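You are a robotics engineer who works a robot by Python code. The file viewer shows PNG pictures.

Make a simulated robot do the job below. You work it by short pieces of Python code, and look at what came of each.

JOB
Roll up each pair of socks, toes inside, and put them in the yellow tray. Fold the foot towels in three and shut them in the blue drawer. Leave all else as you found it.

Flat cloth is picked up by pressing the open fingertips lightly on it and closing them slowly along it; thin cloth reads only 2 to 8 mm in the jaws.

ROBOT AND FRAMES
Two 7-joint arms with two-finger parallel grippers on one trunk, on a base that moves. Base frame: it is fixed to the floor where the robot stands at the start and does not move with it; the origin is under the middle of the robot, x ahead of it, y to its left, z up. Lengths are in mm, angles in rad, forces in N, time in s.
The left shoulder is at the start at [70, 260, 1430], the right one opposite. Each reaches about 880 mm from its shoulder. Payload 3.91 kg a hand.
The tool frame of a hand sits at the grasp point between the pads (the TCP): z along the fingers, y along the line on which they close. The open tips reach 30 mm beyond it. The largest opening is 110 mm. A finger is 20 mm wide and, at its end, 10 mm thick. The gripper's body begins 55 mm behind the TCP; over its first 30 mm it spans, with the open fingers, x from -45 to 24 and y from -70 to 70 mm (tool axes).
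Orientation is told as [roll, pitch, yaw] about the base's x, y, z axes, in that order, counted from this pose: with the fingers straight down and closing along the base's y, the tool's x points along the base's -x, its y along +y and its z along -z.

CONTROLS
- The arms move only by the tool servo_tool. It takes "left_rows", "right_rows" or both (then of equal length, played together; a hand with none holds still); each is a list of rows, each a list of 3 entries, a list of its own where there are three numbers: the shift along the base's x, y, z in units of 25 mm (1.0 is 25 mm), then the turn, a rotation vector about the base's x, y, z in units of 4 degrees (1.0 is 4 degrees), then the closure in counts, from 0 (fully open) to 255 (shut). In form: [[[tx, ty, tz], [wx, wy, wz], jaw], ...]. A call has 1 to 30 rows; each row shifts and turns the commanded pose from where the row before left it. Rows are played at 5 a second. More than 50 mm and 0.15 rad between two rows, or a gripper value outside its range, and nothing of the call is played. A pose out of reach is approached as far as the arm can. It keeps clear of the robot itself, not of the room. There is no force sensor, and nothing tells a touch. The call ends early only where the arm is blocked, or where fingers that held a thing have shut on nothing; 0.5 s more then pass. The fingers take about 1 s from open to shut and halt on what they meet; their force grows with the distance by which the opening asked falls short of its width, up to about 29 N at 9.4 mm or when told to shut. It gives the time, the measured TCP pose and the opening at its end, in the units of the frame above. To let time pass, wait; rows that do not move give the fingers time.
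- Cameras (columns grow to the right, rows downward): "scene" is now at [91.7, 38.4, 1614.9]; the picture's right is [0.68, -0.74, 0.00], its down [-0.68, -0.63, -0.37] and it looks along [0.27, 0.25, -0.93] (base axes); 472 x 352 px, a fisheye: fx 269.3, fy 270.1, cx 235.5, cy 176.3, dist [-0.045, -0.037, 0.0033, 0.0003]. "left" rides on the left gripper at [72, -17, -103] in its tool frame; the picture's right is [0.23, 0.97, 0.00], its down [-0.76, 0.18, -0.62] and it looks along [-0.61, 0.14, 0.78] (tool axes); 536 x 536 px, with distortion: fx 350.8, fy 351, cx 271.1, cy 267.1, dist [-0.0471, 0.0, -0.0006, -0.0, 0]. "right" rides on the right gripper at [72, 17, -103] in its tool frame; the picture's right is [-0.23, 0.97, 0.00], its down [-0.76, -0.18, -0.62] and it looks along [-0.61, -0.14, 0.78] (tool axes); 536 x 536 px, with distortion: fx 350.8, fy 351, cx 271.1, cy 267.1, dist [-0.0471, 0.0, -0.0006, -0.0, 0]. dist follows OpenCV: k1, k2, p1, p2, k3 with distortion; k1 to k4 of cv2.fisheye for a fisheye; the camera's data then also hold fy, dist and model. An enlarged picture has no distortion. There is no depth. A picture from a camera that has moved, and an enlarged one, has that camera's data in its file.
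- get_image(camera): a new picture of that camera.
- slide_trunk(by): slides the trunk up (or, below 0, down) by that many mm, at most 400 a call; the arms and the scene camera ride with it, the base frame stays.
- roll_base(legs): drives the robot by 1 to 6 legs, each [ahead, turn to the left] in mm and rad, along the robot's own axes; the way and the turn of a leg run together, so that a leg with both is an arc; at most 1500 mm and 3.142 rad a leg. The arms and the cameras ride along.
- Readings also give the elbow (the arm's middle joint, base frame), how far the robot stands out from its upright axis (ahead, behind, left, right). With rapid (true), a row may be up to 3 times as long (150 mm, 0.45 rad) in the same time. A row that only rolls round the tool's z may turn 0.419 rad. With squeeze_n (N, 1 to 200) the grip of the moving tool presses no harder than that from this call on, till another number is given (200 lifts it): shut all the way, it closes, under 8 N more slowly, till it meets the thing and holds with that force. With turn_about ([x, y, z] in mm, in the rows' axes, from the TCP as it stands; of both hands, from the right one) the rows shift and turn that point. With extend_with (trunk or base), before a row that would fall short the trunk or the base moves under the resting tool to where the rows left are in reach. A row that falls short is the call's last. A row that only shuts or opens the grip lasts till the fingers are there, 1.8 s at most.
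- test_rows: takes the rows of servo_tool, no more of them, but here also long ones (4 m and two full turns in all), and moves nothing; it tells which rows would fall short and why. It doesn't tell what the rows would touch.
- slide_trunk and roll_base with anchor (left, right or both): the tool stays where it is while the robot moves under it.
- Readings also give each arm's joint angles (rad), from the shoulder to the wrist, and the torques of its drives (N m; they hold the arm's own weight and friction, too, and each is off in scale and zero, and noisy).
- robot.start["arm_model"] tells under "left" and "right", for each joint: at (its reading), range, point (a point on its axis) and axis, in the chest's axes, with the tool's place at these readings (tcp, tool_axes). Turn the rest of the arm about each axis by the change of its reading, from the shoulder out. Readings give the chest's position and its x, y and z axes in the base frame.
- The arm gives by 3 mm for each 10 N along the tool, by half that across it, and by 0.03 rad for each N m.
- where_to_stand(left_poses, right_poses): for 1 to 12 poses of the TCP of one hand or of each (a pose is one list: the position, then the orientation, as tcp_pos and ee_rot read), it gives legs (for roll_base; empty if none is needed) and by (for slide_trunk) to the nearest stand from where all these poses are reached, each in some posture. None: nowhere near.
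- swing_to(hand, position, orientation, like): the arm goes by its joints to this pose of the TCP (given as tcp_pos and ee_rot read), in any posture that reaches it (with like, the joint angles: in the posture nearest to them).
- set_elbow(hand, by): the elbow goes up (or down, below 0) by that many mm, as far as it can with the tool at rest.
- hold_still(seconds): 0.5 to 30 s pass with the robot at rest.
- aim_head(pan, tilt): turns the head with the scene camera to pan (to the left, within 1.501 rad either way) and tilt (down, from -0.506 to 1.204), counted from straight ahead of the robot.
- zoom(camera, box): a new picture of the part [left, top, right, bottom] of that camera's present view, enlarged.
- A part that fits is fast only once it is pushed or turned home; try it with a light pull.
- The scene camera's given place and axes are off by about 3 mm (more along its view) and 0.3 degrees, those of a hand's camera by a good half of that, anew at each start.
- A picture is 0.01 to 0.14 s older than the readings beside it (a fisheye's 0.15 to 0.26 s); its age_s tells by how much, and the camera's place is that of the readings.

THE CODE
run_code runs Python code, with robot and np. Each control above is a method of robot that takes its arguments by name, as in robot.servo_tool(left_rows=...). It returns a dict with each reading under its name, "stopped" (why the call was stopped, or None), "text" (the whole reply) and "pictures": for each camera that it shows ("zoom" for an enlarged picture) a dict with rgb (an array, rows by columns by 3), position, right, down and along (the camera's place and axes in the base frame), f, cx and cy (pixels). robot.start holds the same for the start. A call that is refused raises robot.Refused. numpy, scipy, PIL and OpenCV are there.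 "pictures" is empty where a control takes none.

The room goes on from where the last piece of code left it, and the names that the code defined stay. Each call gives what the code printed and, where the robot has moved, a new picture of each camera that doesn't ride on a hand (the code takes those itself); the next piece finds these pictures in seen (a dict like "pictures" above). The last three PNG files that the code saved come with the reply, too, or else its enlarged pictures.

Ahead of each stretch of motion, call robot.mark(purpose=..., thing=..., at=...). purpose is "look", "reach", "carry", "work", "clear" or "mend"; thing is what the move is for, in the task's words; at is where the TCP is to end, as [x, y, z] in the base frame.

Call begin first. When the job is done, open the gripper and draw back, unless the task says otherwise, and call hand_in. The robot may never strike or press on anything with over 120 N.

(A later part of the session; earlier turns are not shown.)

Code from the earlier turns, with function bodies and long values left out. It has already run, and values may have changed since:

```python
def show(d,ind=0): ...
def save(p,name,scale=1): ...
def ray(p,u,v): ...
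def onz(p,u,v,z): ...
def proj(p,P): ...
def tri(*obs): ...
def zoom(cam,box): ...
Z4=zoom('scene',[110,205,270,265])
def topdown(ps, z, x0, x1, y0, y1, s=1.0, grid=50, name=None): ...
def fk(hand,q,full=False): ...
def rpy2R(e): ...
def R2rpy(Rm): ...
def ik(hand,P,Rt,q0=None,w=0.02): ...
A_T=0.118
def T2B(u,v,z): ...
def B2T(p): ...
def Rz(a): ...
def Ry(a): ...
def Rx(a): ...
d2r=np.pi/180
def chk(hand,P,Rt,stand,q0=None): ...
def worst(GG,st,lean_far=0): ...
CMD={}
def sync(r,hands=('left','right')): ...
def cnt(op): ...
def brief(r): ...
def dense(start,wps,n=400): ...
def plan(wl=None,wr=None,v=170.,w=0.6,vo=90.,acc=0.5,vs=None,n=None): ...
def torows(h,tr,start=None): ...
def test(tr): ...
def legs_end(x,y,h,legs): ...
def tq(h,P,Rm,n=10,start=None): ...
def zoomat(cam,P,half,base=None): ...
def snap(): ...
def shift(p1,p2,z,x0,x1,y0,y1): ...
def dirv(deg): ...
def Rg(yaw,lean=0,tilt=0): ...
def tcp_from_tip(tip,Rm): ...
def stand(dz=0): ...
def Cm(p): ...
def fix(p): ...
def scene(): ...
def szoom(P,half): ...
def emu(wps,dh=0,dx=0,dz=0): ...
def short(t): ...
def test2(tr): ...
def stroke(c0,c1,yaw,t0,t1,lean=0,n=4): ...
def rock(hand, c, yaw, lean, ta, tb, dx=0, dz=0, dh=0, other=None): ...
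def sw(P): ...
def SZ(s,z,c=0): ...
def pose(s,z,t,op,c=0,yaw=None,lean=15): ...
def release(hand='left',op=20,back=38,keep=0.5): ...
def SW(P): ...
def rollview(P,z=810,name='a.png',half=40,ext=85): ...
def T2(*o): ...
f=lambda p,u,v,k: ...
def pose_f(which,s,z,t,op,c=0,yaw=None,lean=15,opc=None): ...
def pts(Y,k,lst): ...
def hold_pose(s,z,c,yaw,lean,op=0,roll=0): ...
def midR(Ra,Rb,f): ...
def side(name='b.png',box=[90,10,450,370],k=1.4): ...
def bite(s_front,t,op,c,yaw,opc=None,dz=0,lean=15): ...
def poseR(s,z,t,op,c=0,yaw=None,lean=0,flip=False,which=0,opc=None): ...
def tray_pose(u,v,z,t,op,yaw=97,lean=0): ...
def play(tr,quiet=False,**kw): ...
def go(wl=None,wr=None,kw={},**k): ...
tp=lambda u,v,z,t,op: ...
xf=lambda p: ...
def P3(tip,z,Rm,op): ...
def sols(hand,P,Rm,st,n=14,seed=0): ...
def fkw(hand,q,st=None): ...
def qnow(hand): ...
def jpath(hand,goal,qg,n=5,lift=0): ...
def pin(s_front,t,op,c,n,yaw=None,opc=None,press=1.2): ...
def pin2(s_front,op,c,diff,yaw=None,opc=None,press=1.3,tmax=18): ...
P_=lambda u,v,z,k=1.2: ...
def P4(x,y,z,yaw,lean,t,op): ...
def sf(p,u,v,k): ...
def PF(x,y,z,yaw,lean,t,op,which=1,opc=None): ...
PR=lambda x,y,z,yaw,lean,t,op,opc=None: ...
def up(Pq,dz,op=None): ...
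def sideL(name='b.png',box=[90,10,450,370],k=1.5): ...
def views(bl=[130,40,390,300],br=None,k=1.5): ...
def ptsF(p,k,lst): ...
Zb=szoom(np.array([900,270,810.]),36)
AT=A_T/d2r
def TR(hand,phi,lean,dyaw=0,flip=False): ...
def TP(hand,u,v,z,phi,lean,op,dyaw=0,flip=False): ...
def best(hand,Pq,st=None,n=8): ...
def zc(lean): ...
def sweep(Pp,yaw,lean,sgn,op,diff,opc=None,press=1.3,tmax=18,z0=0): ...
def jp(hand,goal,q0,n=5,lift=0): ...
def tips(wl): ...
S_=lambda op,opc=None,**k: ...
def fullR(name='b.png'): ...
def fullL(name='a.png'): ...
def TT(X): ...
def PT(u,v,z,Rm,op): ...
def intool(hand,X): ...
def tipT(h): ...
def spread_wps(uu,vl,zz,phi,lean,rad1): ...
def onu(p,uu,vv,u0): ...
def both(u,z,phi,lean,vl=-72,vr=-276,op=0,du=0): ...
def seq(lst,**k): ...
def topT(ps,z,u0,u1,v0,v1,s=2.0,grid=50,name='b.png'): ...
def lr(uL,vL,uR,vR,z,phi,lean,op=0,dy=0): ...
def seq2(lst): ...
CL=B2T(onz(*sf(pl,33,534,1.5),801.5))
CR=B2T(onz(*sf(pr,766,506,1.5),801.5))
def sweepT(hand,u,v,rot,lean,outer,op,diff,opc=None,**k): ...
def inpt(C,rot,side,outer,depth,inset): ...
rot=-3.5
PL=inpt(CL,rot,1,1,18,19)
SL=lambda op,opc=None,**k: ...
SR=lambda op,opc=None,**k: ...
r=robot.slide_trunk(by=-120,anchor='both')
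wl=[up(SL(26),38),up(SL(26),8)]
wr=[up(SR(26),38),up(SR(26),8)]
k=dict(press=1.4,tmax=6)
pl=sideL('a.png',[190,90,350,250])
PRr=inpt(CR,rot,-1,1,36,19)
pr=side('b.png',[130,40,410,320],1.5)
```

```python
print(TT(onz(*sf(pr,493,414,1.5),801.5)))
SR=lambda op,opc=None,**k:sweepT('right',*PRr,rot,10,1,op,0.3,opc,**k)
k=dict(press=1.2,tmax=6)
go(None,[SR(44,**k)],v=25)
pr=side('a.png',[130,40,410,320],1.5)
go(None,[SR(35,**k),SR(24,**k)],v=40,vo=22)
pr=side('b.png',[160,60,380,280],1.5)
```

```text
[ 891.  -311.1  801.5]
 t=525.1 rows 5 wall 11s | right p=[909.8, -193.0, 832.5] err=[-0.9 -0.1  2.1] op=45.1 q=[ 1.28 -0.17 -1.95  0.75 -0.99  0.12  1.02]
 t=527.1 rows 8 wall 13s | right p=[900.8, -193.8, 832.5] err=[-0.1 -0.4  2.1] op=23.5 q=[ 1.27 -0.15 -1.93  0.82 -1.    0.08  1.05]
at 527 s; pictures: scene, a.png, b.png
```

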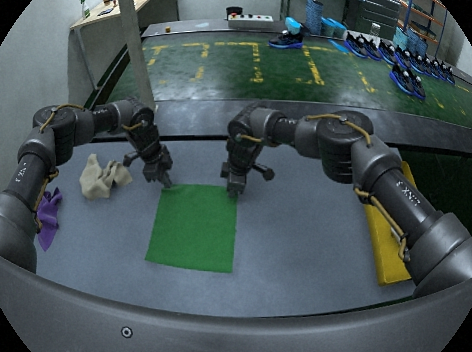

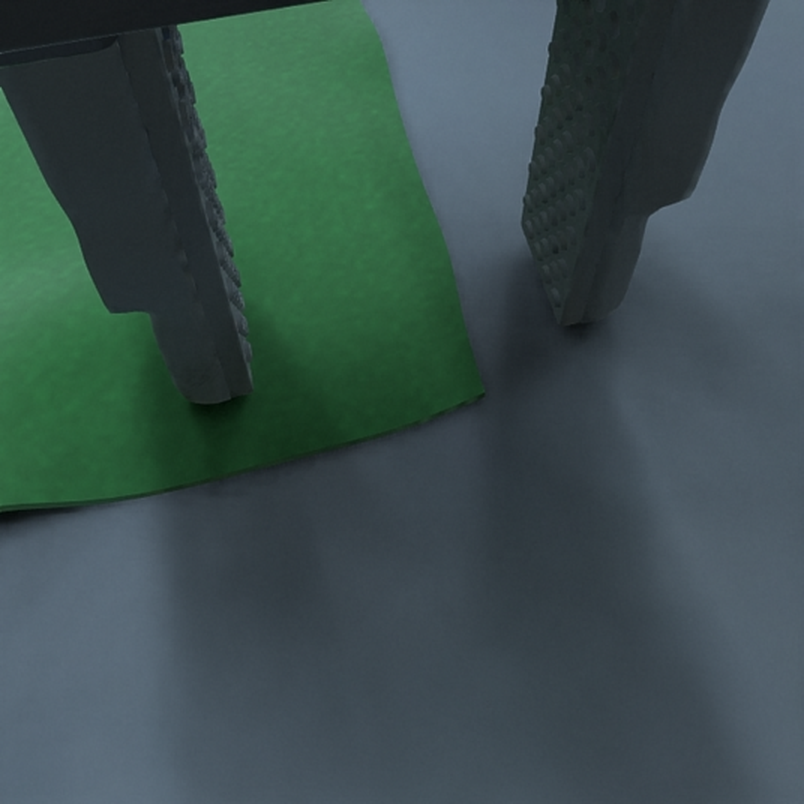

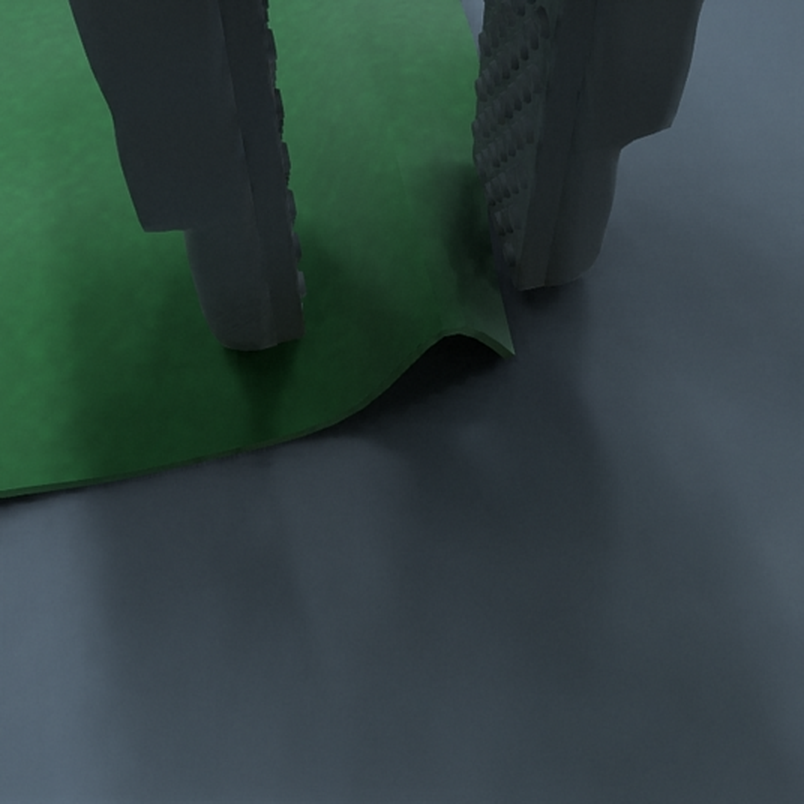

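```python
go(None,[SR(16,**k),SR(9,**k),SR(4,0,**k)],v=40,vo=22)
pr=side('b.png',[190,90,350,250],1.5)
print(tipT('left'),tipT('right'))
robot.mark(purpose='work',thing='green foot towel',at=[float(x) for x in TP('right',640,-290,815,25,18,0)[0]])
wl,wr=seq2([(886,-91.5,858,-291.5,835,6,11,0,-3)])
go(wl,wr,v=60)
pl=sideL('a.png',[130,40,410,320]);pr=side('c.png',[130,40,410,320],1.5)
```

```text
t=538.8 rows 8 wall 69s | right p=[891.5, -194.3, 832.5] err=[ 0.2 -0.3  2. ] op=3.1 q=[ 1.27 -0.13 -1.92  0.87 -1.01  0.06  1.07]
[891.81 -91.83 801.42] [ 861.89 -292.31  800.97]
 t=540.5 rows 6 wall 10s | left p=[887.0, 18.9, 864.5] err=[-0.2 -0.1  0.2] op=0.6 q=[ 1.37  0.58 -1.92  1.44 -0.88 -0.06  0.82] | right p=[884.0, -194.6, 864.4] err=[ 0.3 -0.2  0.1] op=2.9 q=[ 1.34 -0.03 -1.89  1.19 -0.97 -0.14  1.22]
at 541 s; pictures: scene, b.png, a.png, c.png
```

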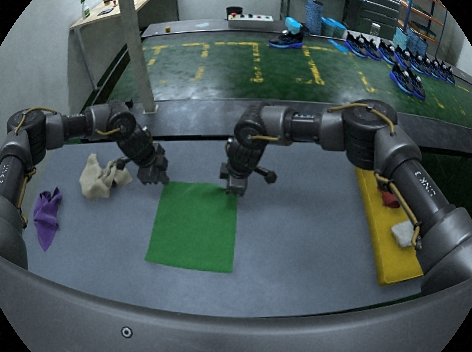

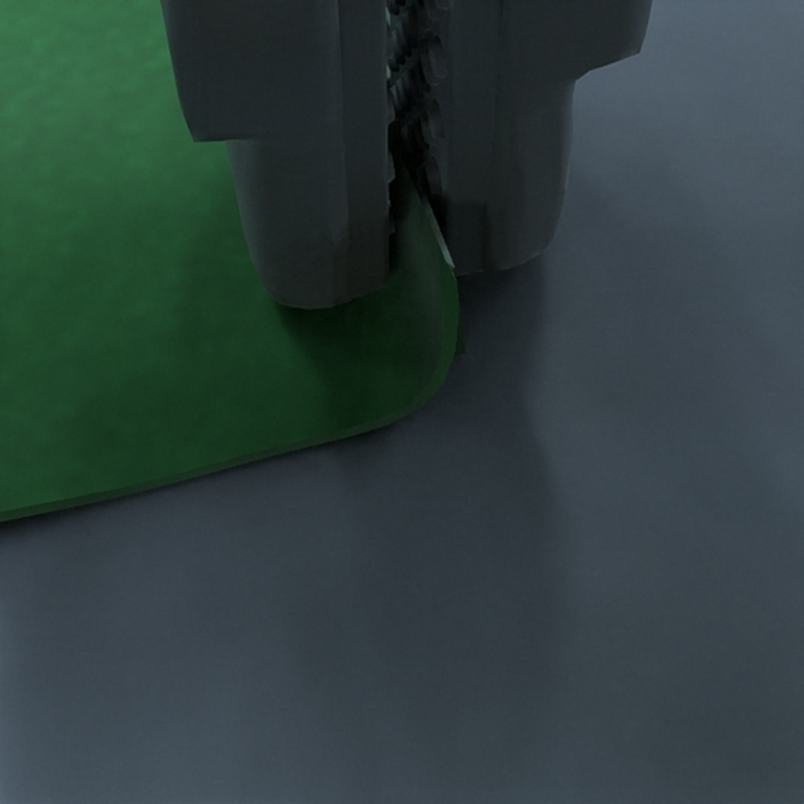

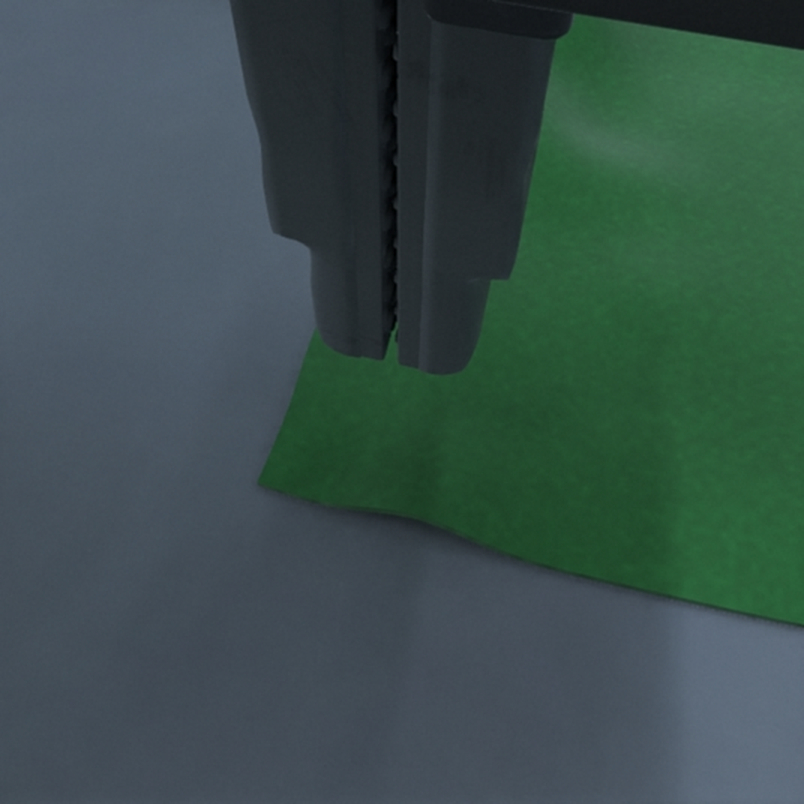

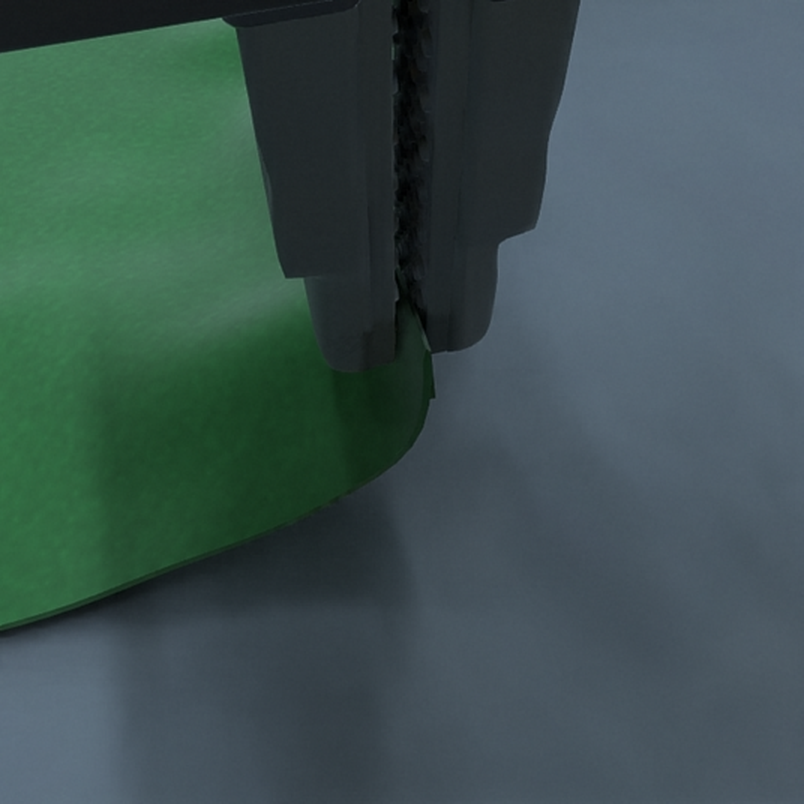

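```python
CL=B2T(onz(*sf(pl,259,485,1.5),801.5));print(CL)
PL=inpt(CL,rot,1,1,36,19)
SL=lambda op,opc=None,**k:sweepT('left',*PL,rot,10,1,op,0.3,opc,**k)
robot.mark(purpose='mend',thing='far corner of the green foot towel',at=[float(x) for x in SL(44)[0]])
k=dict(press=1.0,tmax=6)
go([up(SL(43),20),up(SL(43),7),SL(43,**k)],None,vs=[70,60,25],vo=60)
go([SL(34,**k),SL(24,**k),SL(16,**k),SL(9,**k),SL(4,0,**k)],None,v=40,vo=22)
pl=sideL('a.png',[190,90,350,250])
```

```text
[910.3  -78.42 801.5 ]
 t=542.5 rows 9 wall 9s | left p=[899.2, 14.5, 832.6] err=[-0.5 -0.2  2. ] op=42.0 q=[ 1.33  0.44 -1.95  1.18 -0.93  0.11  0.74]
 t=550.2 rows 13 wall 38s | left p=[880.9, 13.4, 832.5] err=[ 0.2 -0.2  1.8] op=2.7 q=[ 1.32  0.48 -1.94  1.26 -0.94  0.07  0.78]
at 550 s; pictures: scene, a.png
```

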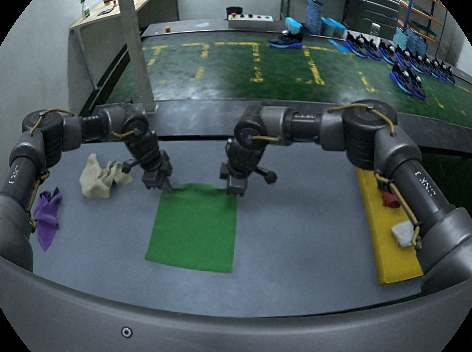

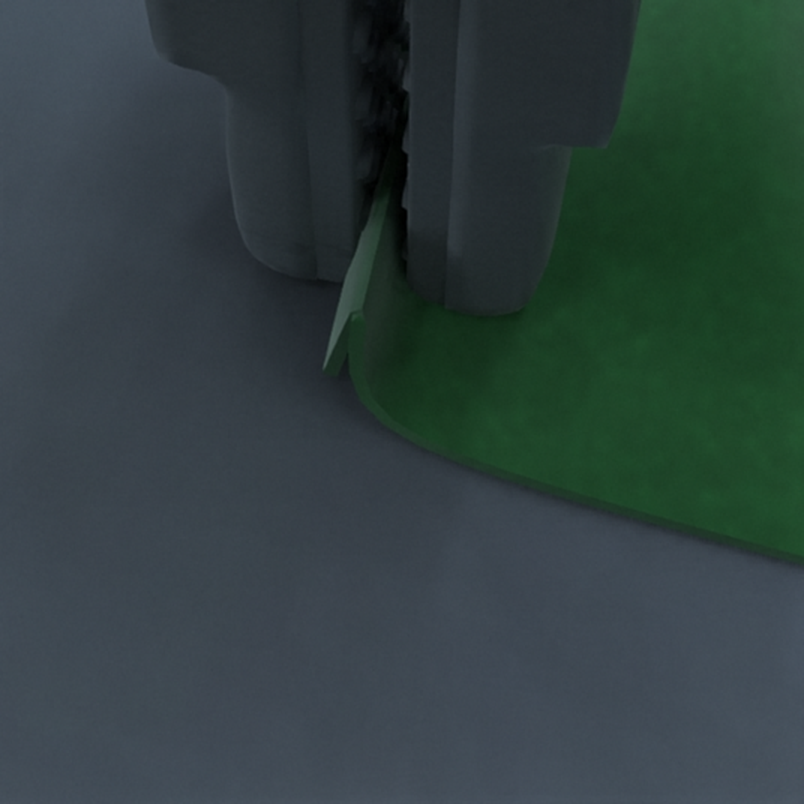

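```python
robot.mark(purpose='work',thing='green foot towel',at=[float(x) for x in TP('right',653,-283,818,30,18,0)[0]])
wl,wr=seq2([(866,-93,850,-291.5,840,6,12,0,-3),(825,-88,809,-290,870,14,14,0,-3),(770,-83,754,-286,875,22,16,0,-3),(715,-78,699,-283,852,30,18,0,-3),(673,-75,656,-281,820,35,18,0,-3)])
print(test2(plan(wl,wr,v=110)))
go(wl,wr,v=110)
Z2=szoom(T2B(700,-185,820),65);topT([Z2],805,540,860,-380,10,2.2);
pl=fullL('a.png');pr=fullR('c.png')
```

```text
OK
 t=553.8 rows 15 wall 25s | left p=[659.7, 13.1, 843.1] err=[-0.5  0.2 -0.3] op=2.5 q=[ 0.68  1.08 -1.91  2.23  0.39 -0.8  -0.22] | right p=[669.2, -212.6, 843.1] err=[ 0.4 -0.5 -0.3] op=2.9 q=[ 1.18 -0.29 -2.29  1.94 -1.44 -1.22  2.42]
at 554 s; pictures: scene, b.png, a.png, c.png
```

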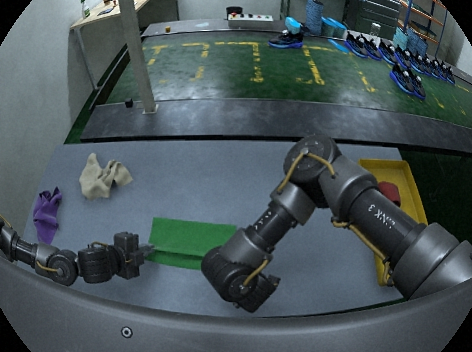

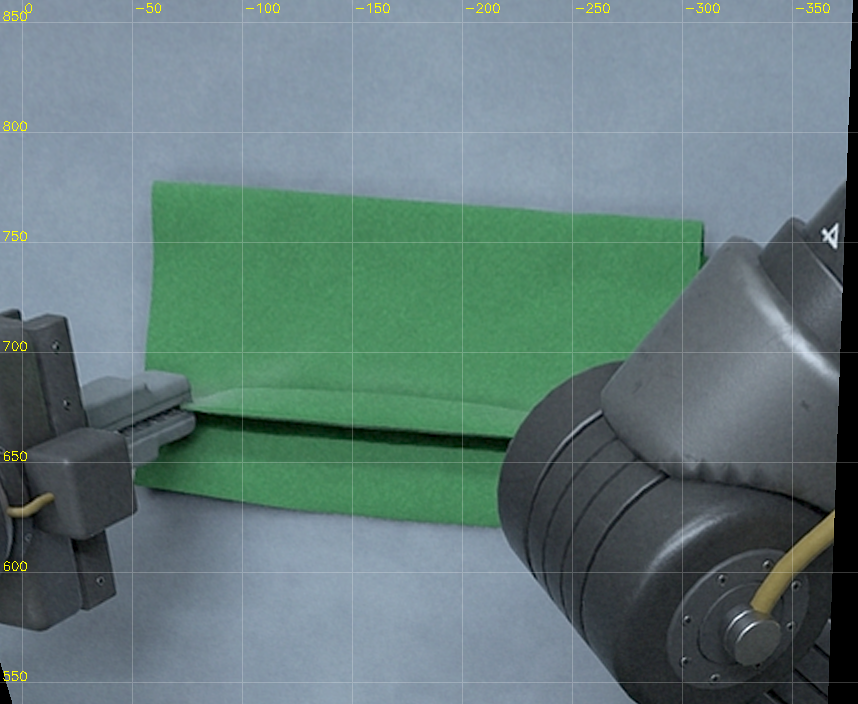

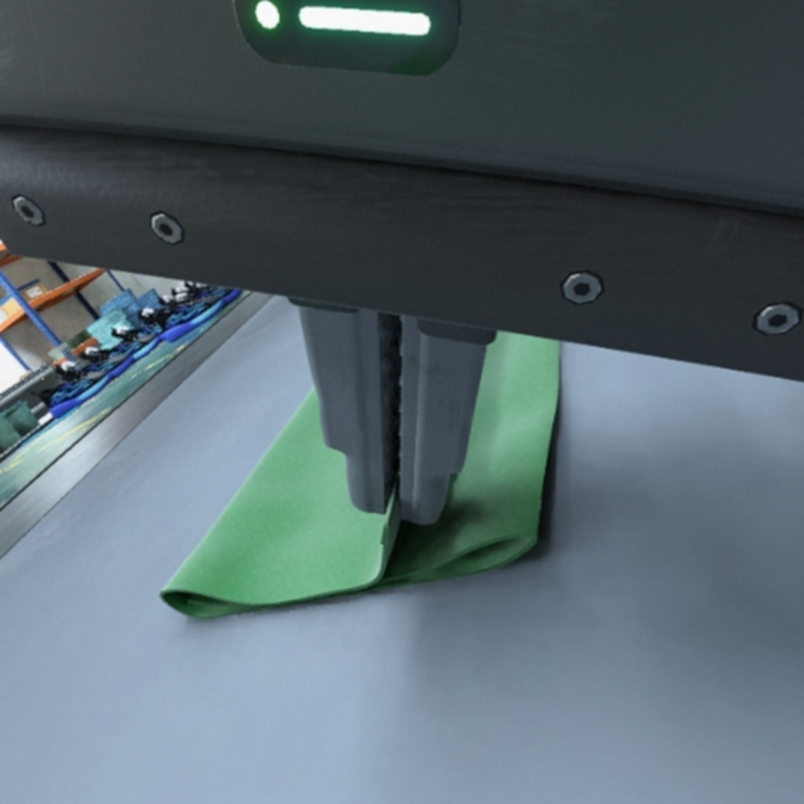

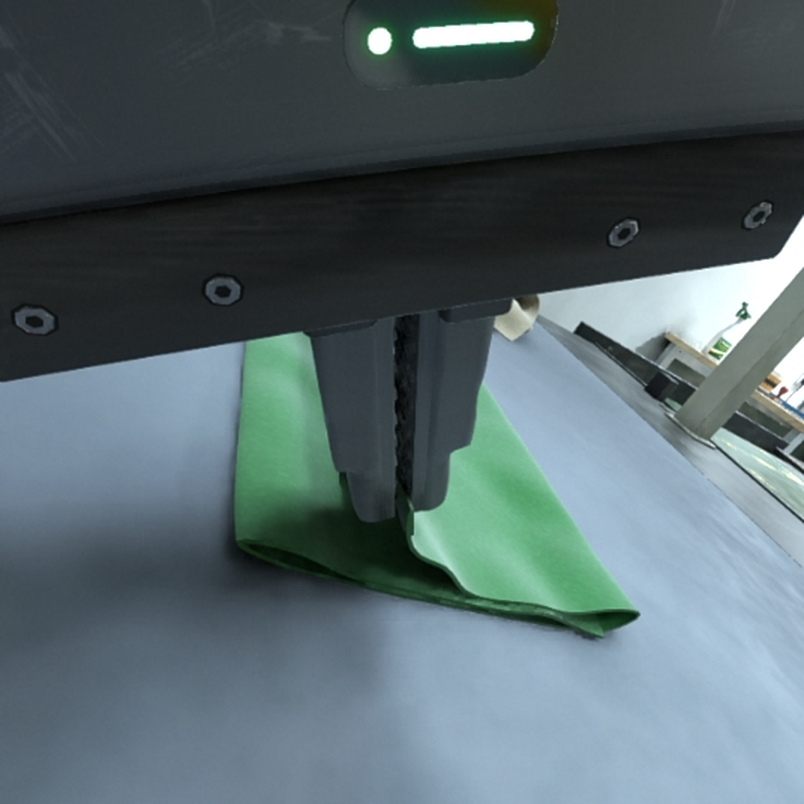

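```python
wl,wr=seq2([(669,-75,652,-281,814,35,18,0,-3),(668,-74,651,-282,817,35,18,20,-3),(645,-66,628,-290,846,33,20,24,-3),(635,-50,618,-310,880,30,24,26,-3)])
print(test2(plan(wl,wr,vs=[40,40,70,90],vo=40)))
robot.mark(purpose='clear',thing='green foot towel',at=[float(x) for x in wr[-1][0]])
go(wl,wr,vs=[40,40,70,90],vo=40)
Z2=szoom(T2B(700,-185,820),65);topT([Z2],805,540,860,-380,10,2.2);
pl=fullL('a.png');pr=fullR('c.png')
```

```text
row 7 (row 7: joint 2, 5 at its end (1 is at the shoulder); short by 17.0 mm and 0.017 rad; another posture of the arm reaches the
TEST FAILED row 7 (row 7: joint 2, 5 at its end (1 is at the shoulder); short by 17.0 mm and 0.017 rad; another posture of the arm reaches the
Traceback (most recent call last):
  File "code200", line 4, in <module>
    go(wl,wr,vs=[40,40,70,90],vo=40)
    ~~^^^^^^^^^^^^^^^^^^^^^^^^^^^^^^
  File "code68", line 13, in go
    if s!='OK': print('TEST FAILED',s);raise RuntimeError('test failed: '+s)
                                       ^^^^^^^^^^^^^^^^^^^^^^^^^^^^^^^^^^^^^
RuntimeError: test failed: row 7 (row 7: joint 2, 5 at its end (1 is at the shoulder); short by 17.0 mm and 0.017 rad; another posture of the arm reaches the
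at 554 s; pictures: scene
```

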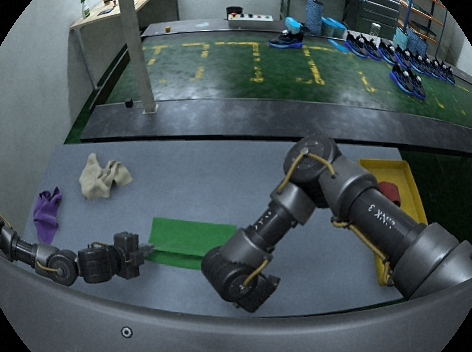

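```python
for tail in([(652,-70,635,-286,838,32,22,24,-3),(655,-50,640,-310,880,15,32,26,-3)],[(655,-70,638,-286,838,28,22,24,-3),(670,-50,655,-310,885,8,30,26,-3)]):
    wl,wr=seq2([(669,-75,652,-281,814,35,19,0,-3),(668,-74,651,-282,817,35,20,20,-3)]+tail)
    s=test2(plan(wl,wr,vs=[40,40,70,90],vo=40));print(s)
    if s=='OK': break
if s=='OK':
    go(wl,wr,vs=[40,40,70,90],vo=40)
    Z2=szoom(T2B(700,-185,820),65);topT([Z2],805,540,860,-380,10,2.2);
    pl=fullL('a.png');pr=fullR('c.png')
```

```text
OK
 t=556.7 rows 11 wall 18s | left p=[647.6, 43.1, 904.7] err=[-1.1  0.2  0.1] op=24.4 q=[ 1.11  1.28 -1.92  2.26 -0.4  -0.27  0.48] | right p=[666.1, -249.4, 905.1] err=[-0.4 -0.6  0.5] op=24.4 q=[ 1.3   0.28 -2.14  2.24 -0.46 -0.91  1.34]
at 557 s; pictures: scene, b.png, a.png, c.png
```

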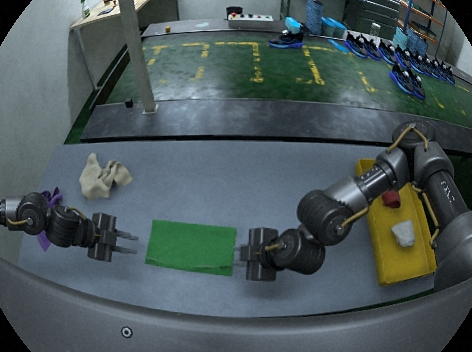

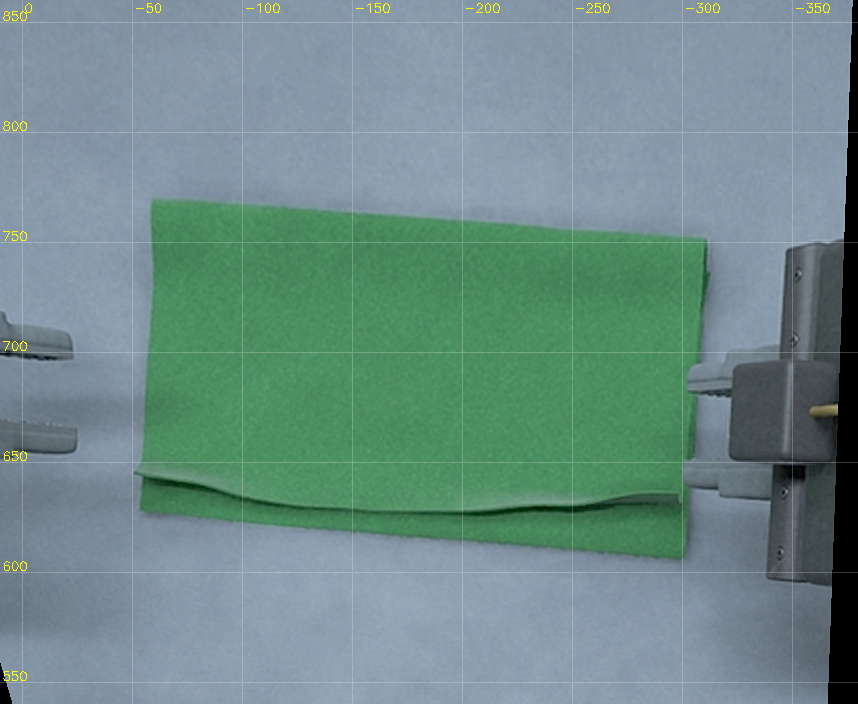

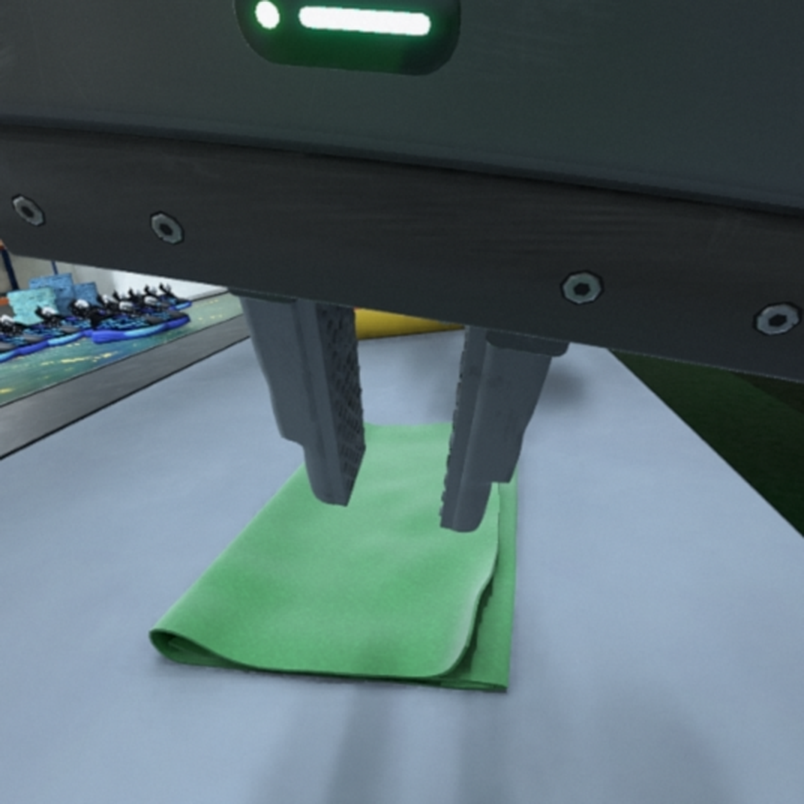

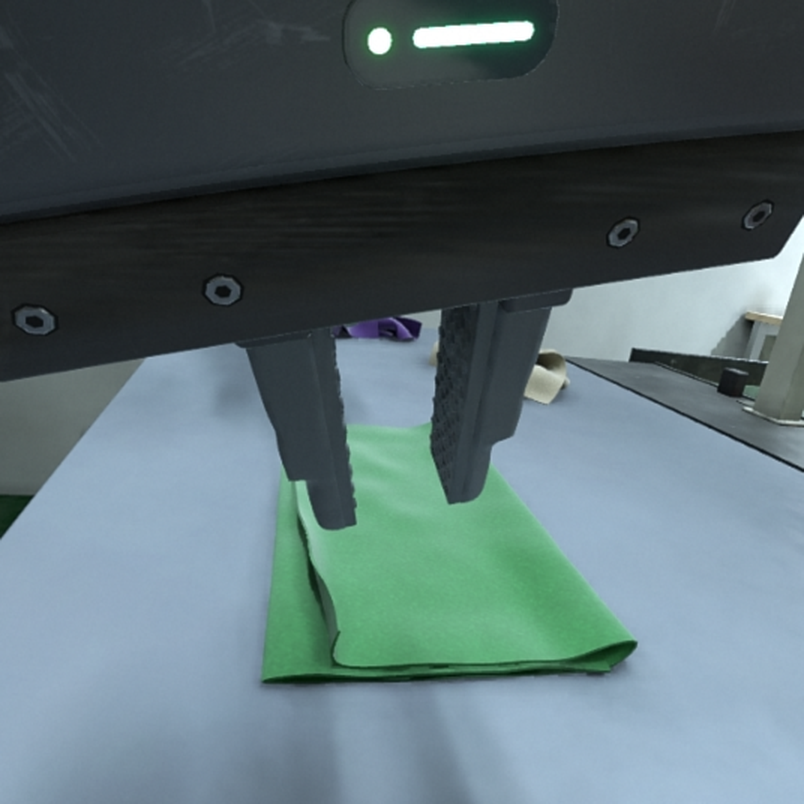

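```python
S=scene();save(S,'a.png',2.5)
S0=robot.start['pictures']['scene'];save(S0,'b.png',2.5);save(Z4,'c.png',2)
```

```text
at 557 s; pictures: a.png, b.png, c.png
```

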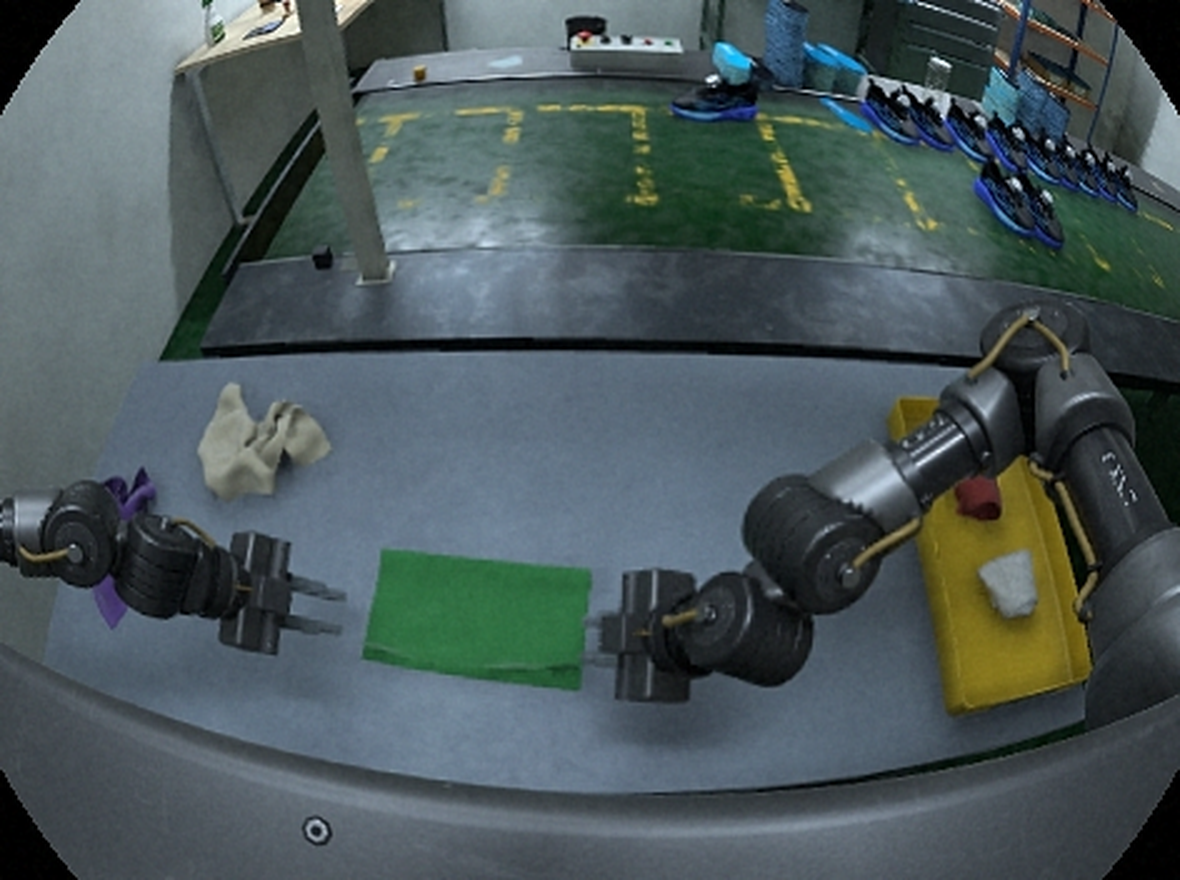

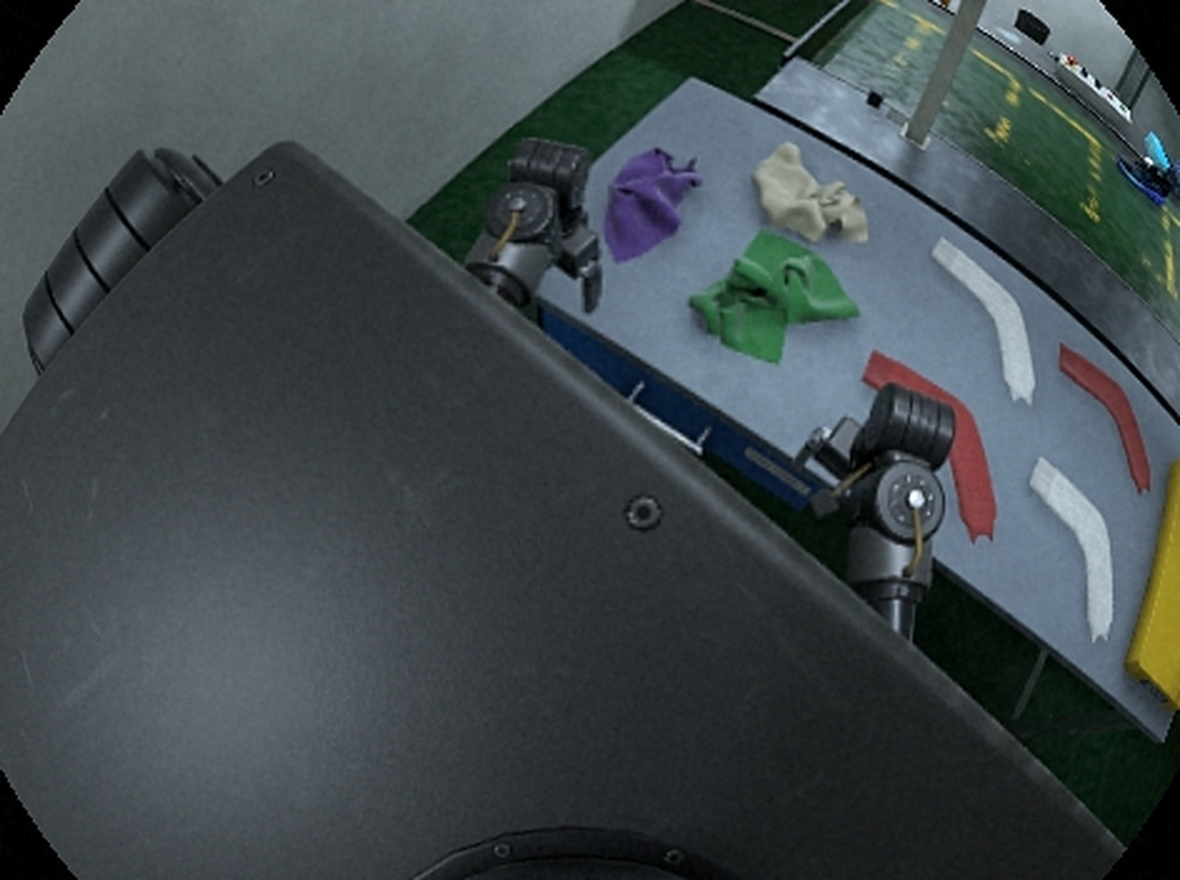

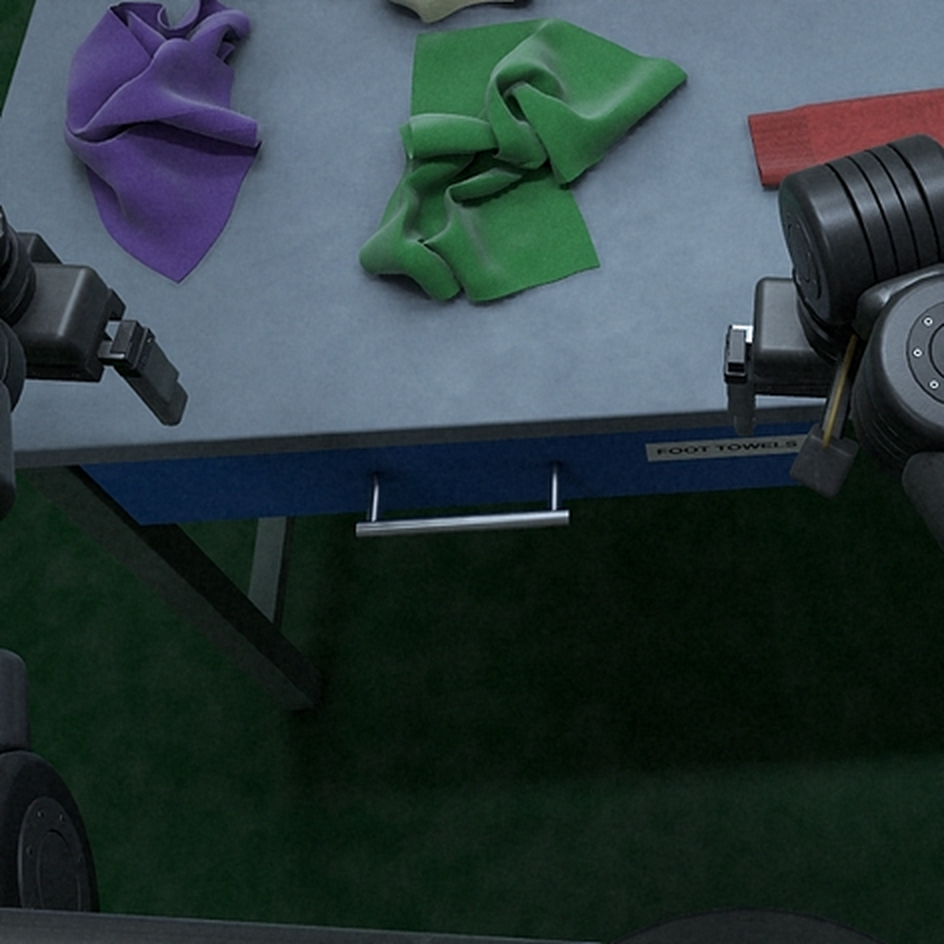

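```python
for px in[(408,218),(480,152),(560,92),(640,32)]: print('wall',TT(onz(*f(S0,*px,2.5),0)))
print('wall now',TT(onz(*f(S,160,358,2.5),0)),TT(onz(*f(S,190,300,2.5),0)))
for px in[(305,710),(322,690),(285,695)]: print('leg foot',TT(onz(*f(Z4,*px,2),0)))
print('table corner',TT(onz(*f(S0,693,78,2.5),800)),TT(onz(*f(S,160,360,2.5),800)),TT(onz(*f(S,48,650,2.5),800)))
print('base top?',[TT(onz(*f(Z4,740,908,2),z)) for z in(200,400,600,1000)])
```

```text
wall [ 900.2 1332.6    0. ]
wall [1263.3 1336.8   -0. ]
wall [1692.5 1316.6    0. ]
wall [2257.9 1322.7    0. ]
wall now [1860.  1313.5    0. ] [2170.6 1311.4    0. ]
leg foot [539.  457.6   0. ]
leg foot [559.  441.2   0. ]
leg foot [556.5 481.6   0. ]
table corner [1101.5  501.3  800. ] [1099.6  451.   800. ] [547.2 490.7 800. ]
base top? [array([290.7,  -8.9, 200. ]), array([267.2,  -9.2, 400. ]), array([243.7,  -9.4, 600. ]), array([ 196.7,   -9.9, 1000. ])]
at 557 s; pictures: none, as the robot has not moved
```

```python
robot.mark(purpose='reach',thing='beige foot towel',at=[float(x) for x in T2B(912,45,850)])
r=robot.roll_base(legs=[[-140,1.607],[525,0],[88,-1.571]]);sync(r);brief(r)
x,y,h=r['robot x, y, heading'];print(TT(np.array([x,y,0.])),(h-A_T)/d2r)
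Z=szoom(T2B(930,150,820),45);save(Z,'a.png',1.8)
Zp=szoom(T2B(730,380,820),50);save(Zp,'b.png',1.8)
```

```text
t=567.9 stopped=None
 left p=[541.7, 537.8, 904.6] rpy=[0.304, -0.536, -1.641] op=24.4 q=[1.112, 1.283, -1.92, 2.255, -0.398, -0.271, 0.476] tq=[9.52, 6.31, 5.73, 4.63, 1.15, 0.27, -0.18]
 right p=[567.1, 245.7, 904.9] rpy=[-0.307, -0.537, 1.82] op=24.4 q=[1.302, 0.279, -2.142, 2.239, -0.461, -0.909, 1.34] tq=[12.13, -0.62, 8.58, 4.3, 0.71, -0.13, 0.0]
 base=[245.5, 219.5, 0.109] chest=[244.8, 216.5, 1309.5]
[269.6 189.1   0. ] -0.5156620156177406
at 568 s; pictures: scene, a.png, b.png
```

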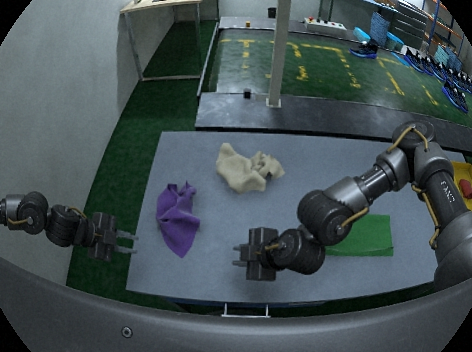

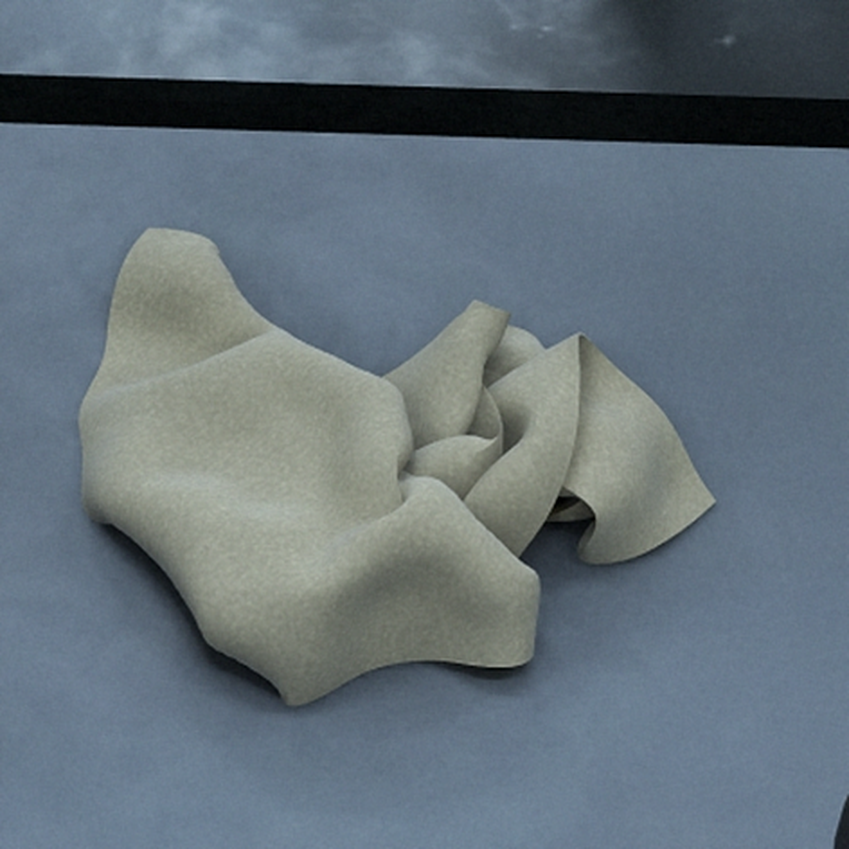

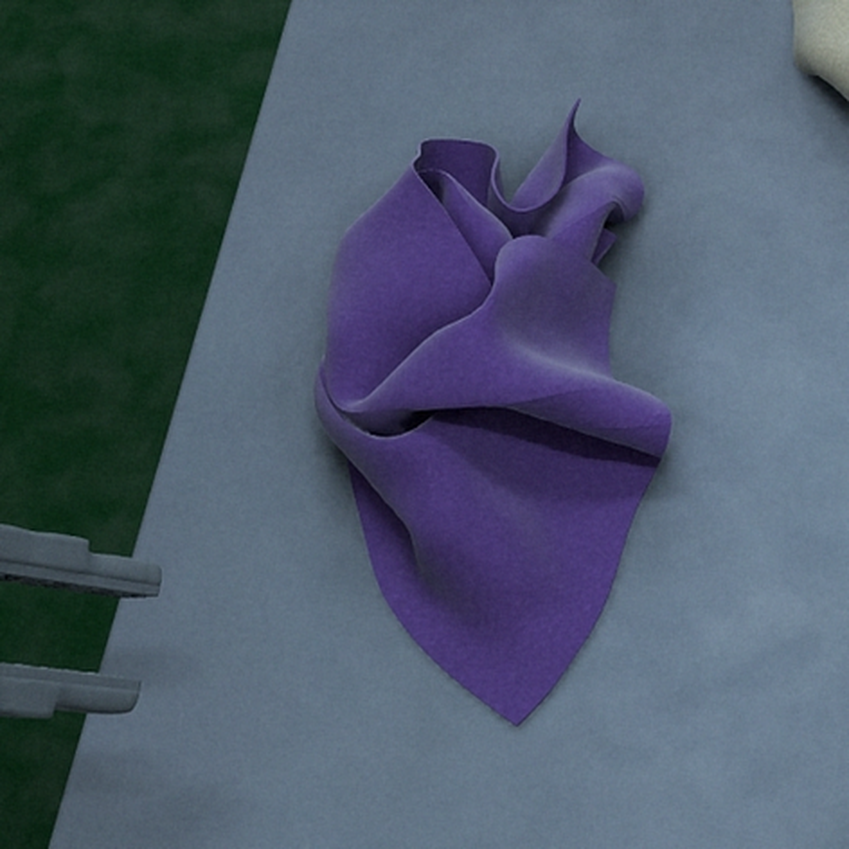

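```python
for nm,a,b in[('corner',(716,502),(766,444)),('far edge peak',(582,334),(622,303)),('near edge',(600,563),(645,503)),('tip2',(476,299),(578,266)),('near tip',(292,705),(330,638))]:
    X,e=tri(f(Z,*a,1.8),f(Zb,*b,1.8));print(nm,TT(X),e,TT(onz(*f(Z,*a,1.8),802)))
print('far edge mid',TT(onz(*f(Z,660,408,1.8),815)),'near edge mid',TT(onz(*f(Z,665,543,1.8),803)))
print('purple corner',TT(onz(*f(Zp,517,725,1.8),801.5)),TT(onz(*f(Zp,590,630,1.8),801.5)),TT(onz(*f(Zp,420,645,1.8),801.5)))
Zc=szoom(T2B(925,65,810),16);save(Zc,'a.png',1.7)
```

```text
corner [912.6  41.8 802.5] [0.0, 0.0] [913.   41.7 802. ]
far edge peak [948.7  93.4 850.5] [0.2, 0.2] [989.3  86.7 802. ]
near edge [884.6  84.3 802.5] [0.1, 0.1] [884.9  84.2 802. ]
tip2 [982.2 128.4 828.1] [0.2, 0.2] [1005.   126.2  802. ]
near tip [822.9 190.5 802.9] [0.8, 0.8] [822.5 190.4 802. ]
far edge mid [944.7  61.6 815. ] near edge mid [893.7  61.1 803. ]
purple corner [608.3 342.6 801.5] [643.7 321.5 801.5] [635.7 382.4 801.5]
at 568 s; pictures: a.png
```

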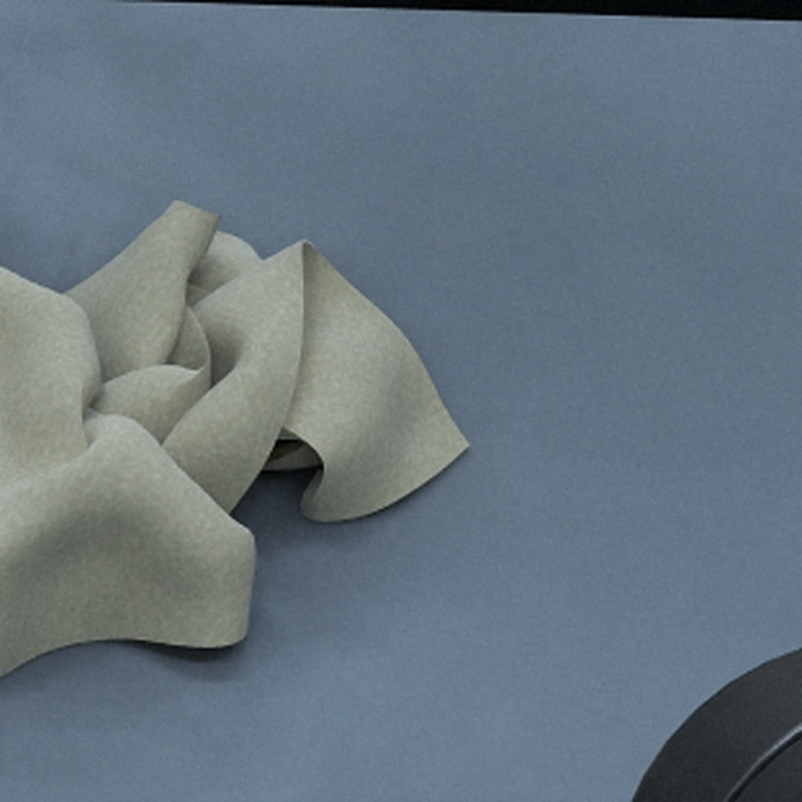

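```python
Pp=T2B(921.5,79.5,0)[:2];yw=AT-7
for ln in(12,18):
    G=sweep(Pp,yw,ln,1,45,0.3);print(ln,best('right',G,n=6))
ln=16
SR=lambda op,opc=None,**k:sweep(Pp,yw,ln,1,op,0.3,opc,**k)
Lv=TP('left',700,400,1030,10,60,40);print(best('left',Lv,n=5))
wr=jp('right',up(SR(45),65),[1.0,0.4,-1.6,1.0,-0.6,-0.5,2.2],5,30);tips(wr)
wl=jp('left',Lv,qnow('left'),5,0);tips(wl)
print(test2(plan(wl,wr,v=200,w=0.9)))
```

```text
12 0.36 [ 0.92  0.07 -0.77  0.76 -1.11 -1.01  1.74]
18 0.43 [ 0.85  0.12 -0.81  0.95 -1.04 -1.06  1.77]
0.44 [ 1.3   1.24 -1.71  2.07 -0.42  0.4   0.77]
[667. 279. 883.] [ 0.3   0.47 -0.83] 30
[757. 275. 890.] [ 0.39  0.36 -0.85] 34
[832. 250. 893.] [ 0.43  0.23 -0.87] 37
[883. 211. 885.] [ 0.39  0.1  -0.92] 41
[906. 165. 867.] [ 0.28  0.   -0.96] 45
[575. 511. 903.] [ 0.27 -0.59 -0.76] 29
[598. 501. 930.] [ 0.26 -0.66 -0.7 ] 32
[618. 492. 961.] [ 0.25 -0.73 -0.63] 34
[635. 485. 994.] [ 0.22 -0.8  -0.56] 37
[ 648.  480. 1030.] [ 0.19 -0.85 -0.49] 40
OK
at 568 s; pictures: scene
```

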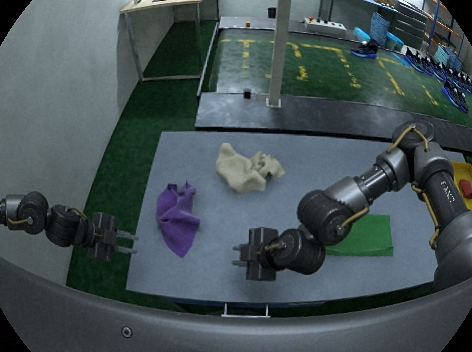

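```python
Lv=TP('left',730,350,1020,15,60,40)
wl=jp('left',Lv,qnow('left'),5,0)
robot.mark(purpose='reach',thing='corner of the beige foot towel',at=[float(x) for x in SR(45)[0]])
go(wl,wr,v=200,w=0.9)
pr=side('b.png',[100,0,440,340],1.5)
topT([pr],803,860,980,0,120,6,20,'a.png');
```

```text
t=571.6 rows 16 wall 6s | left p=[676.6, 459.7, 1034.3] err=[-0.2  0.9 -0.2] op=38.4 q=[ 1.29  1.1  -1.73  2.05 -0.34  0.26  0.75] | right p=[897.5, 165.2, 895.6] err=[0.1 0.4 0. ] op=44.1 q=[ 1.37  0.17 -1.78  1.11 -1.12 -0.31  2.61]
at 572 s; pictures: scene, b.png, a.png
```

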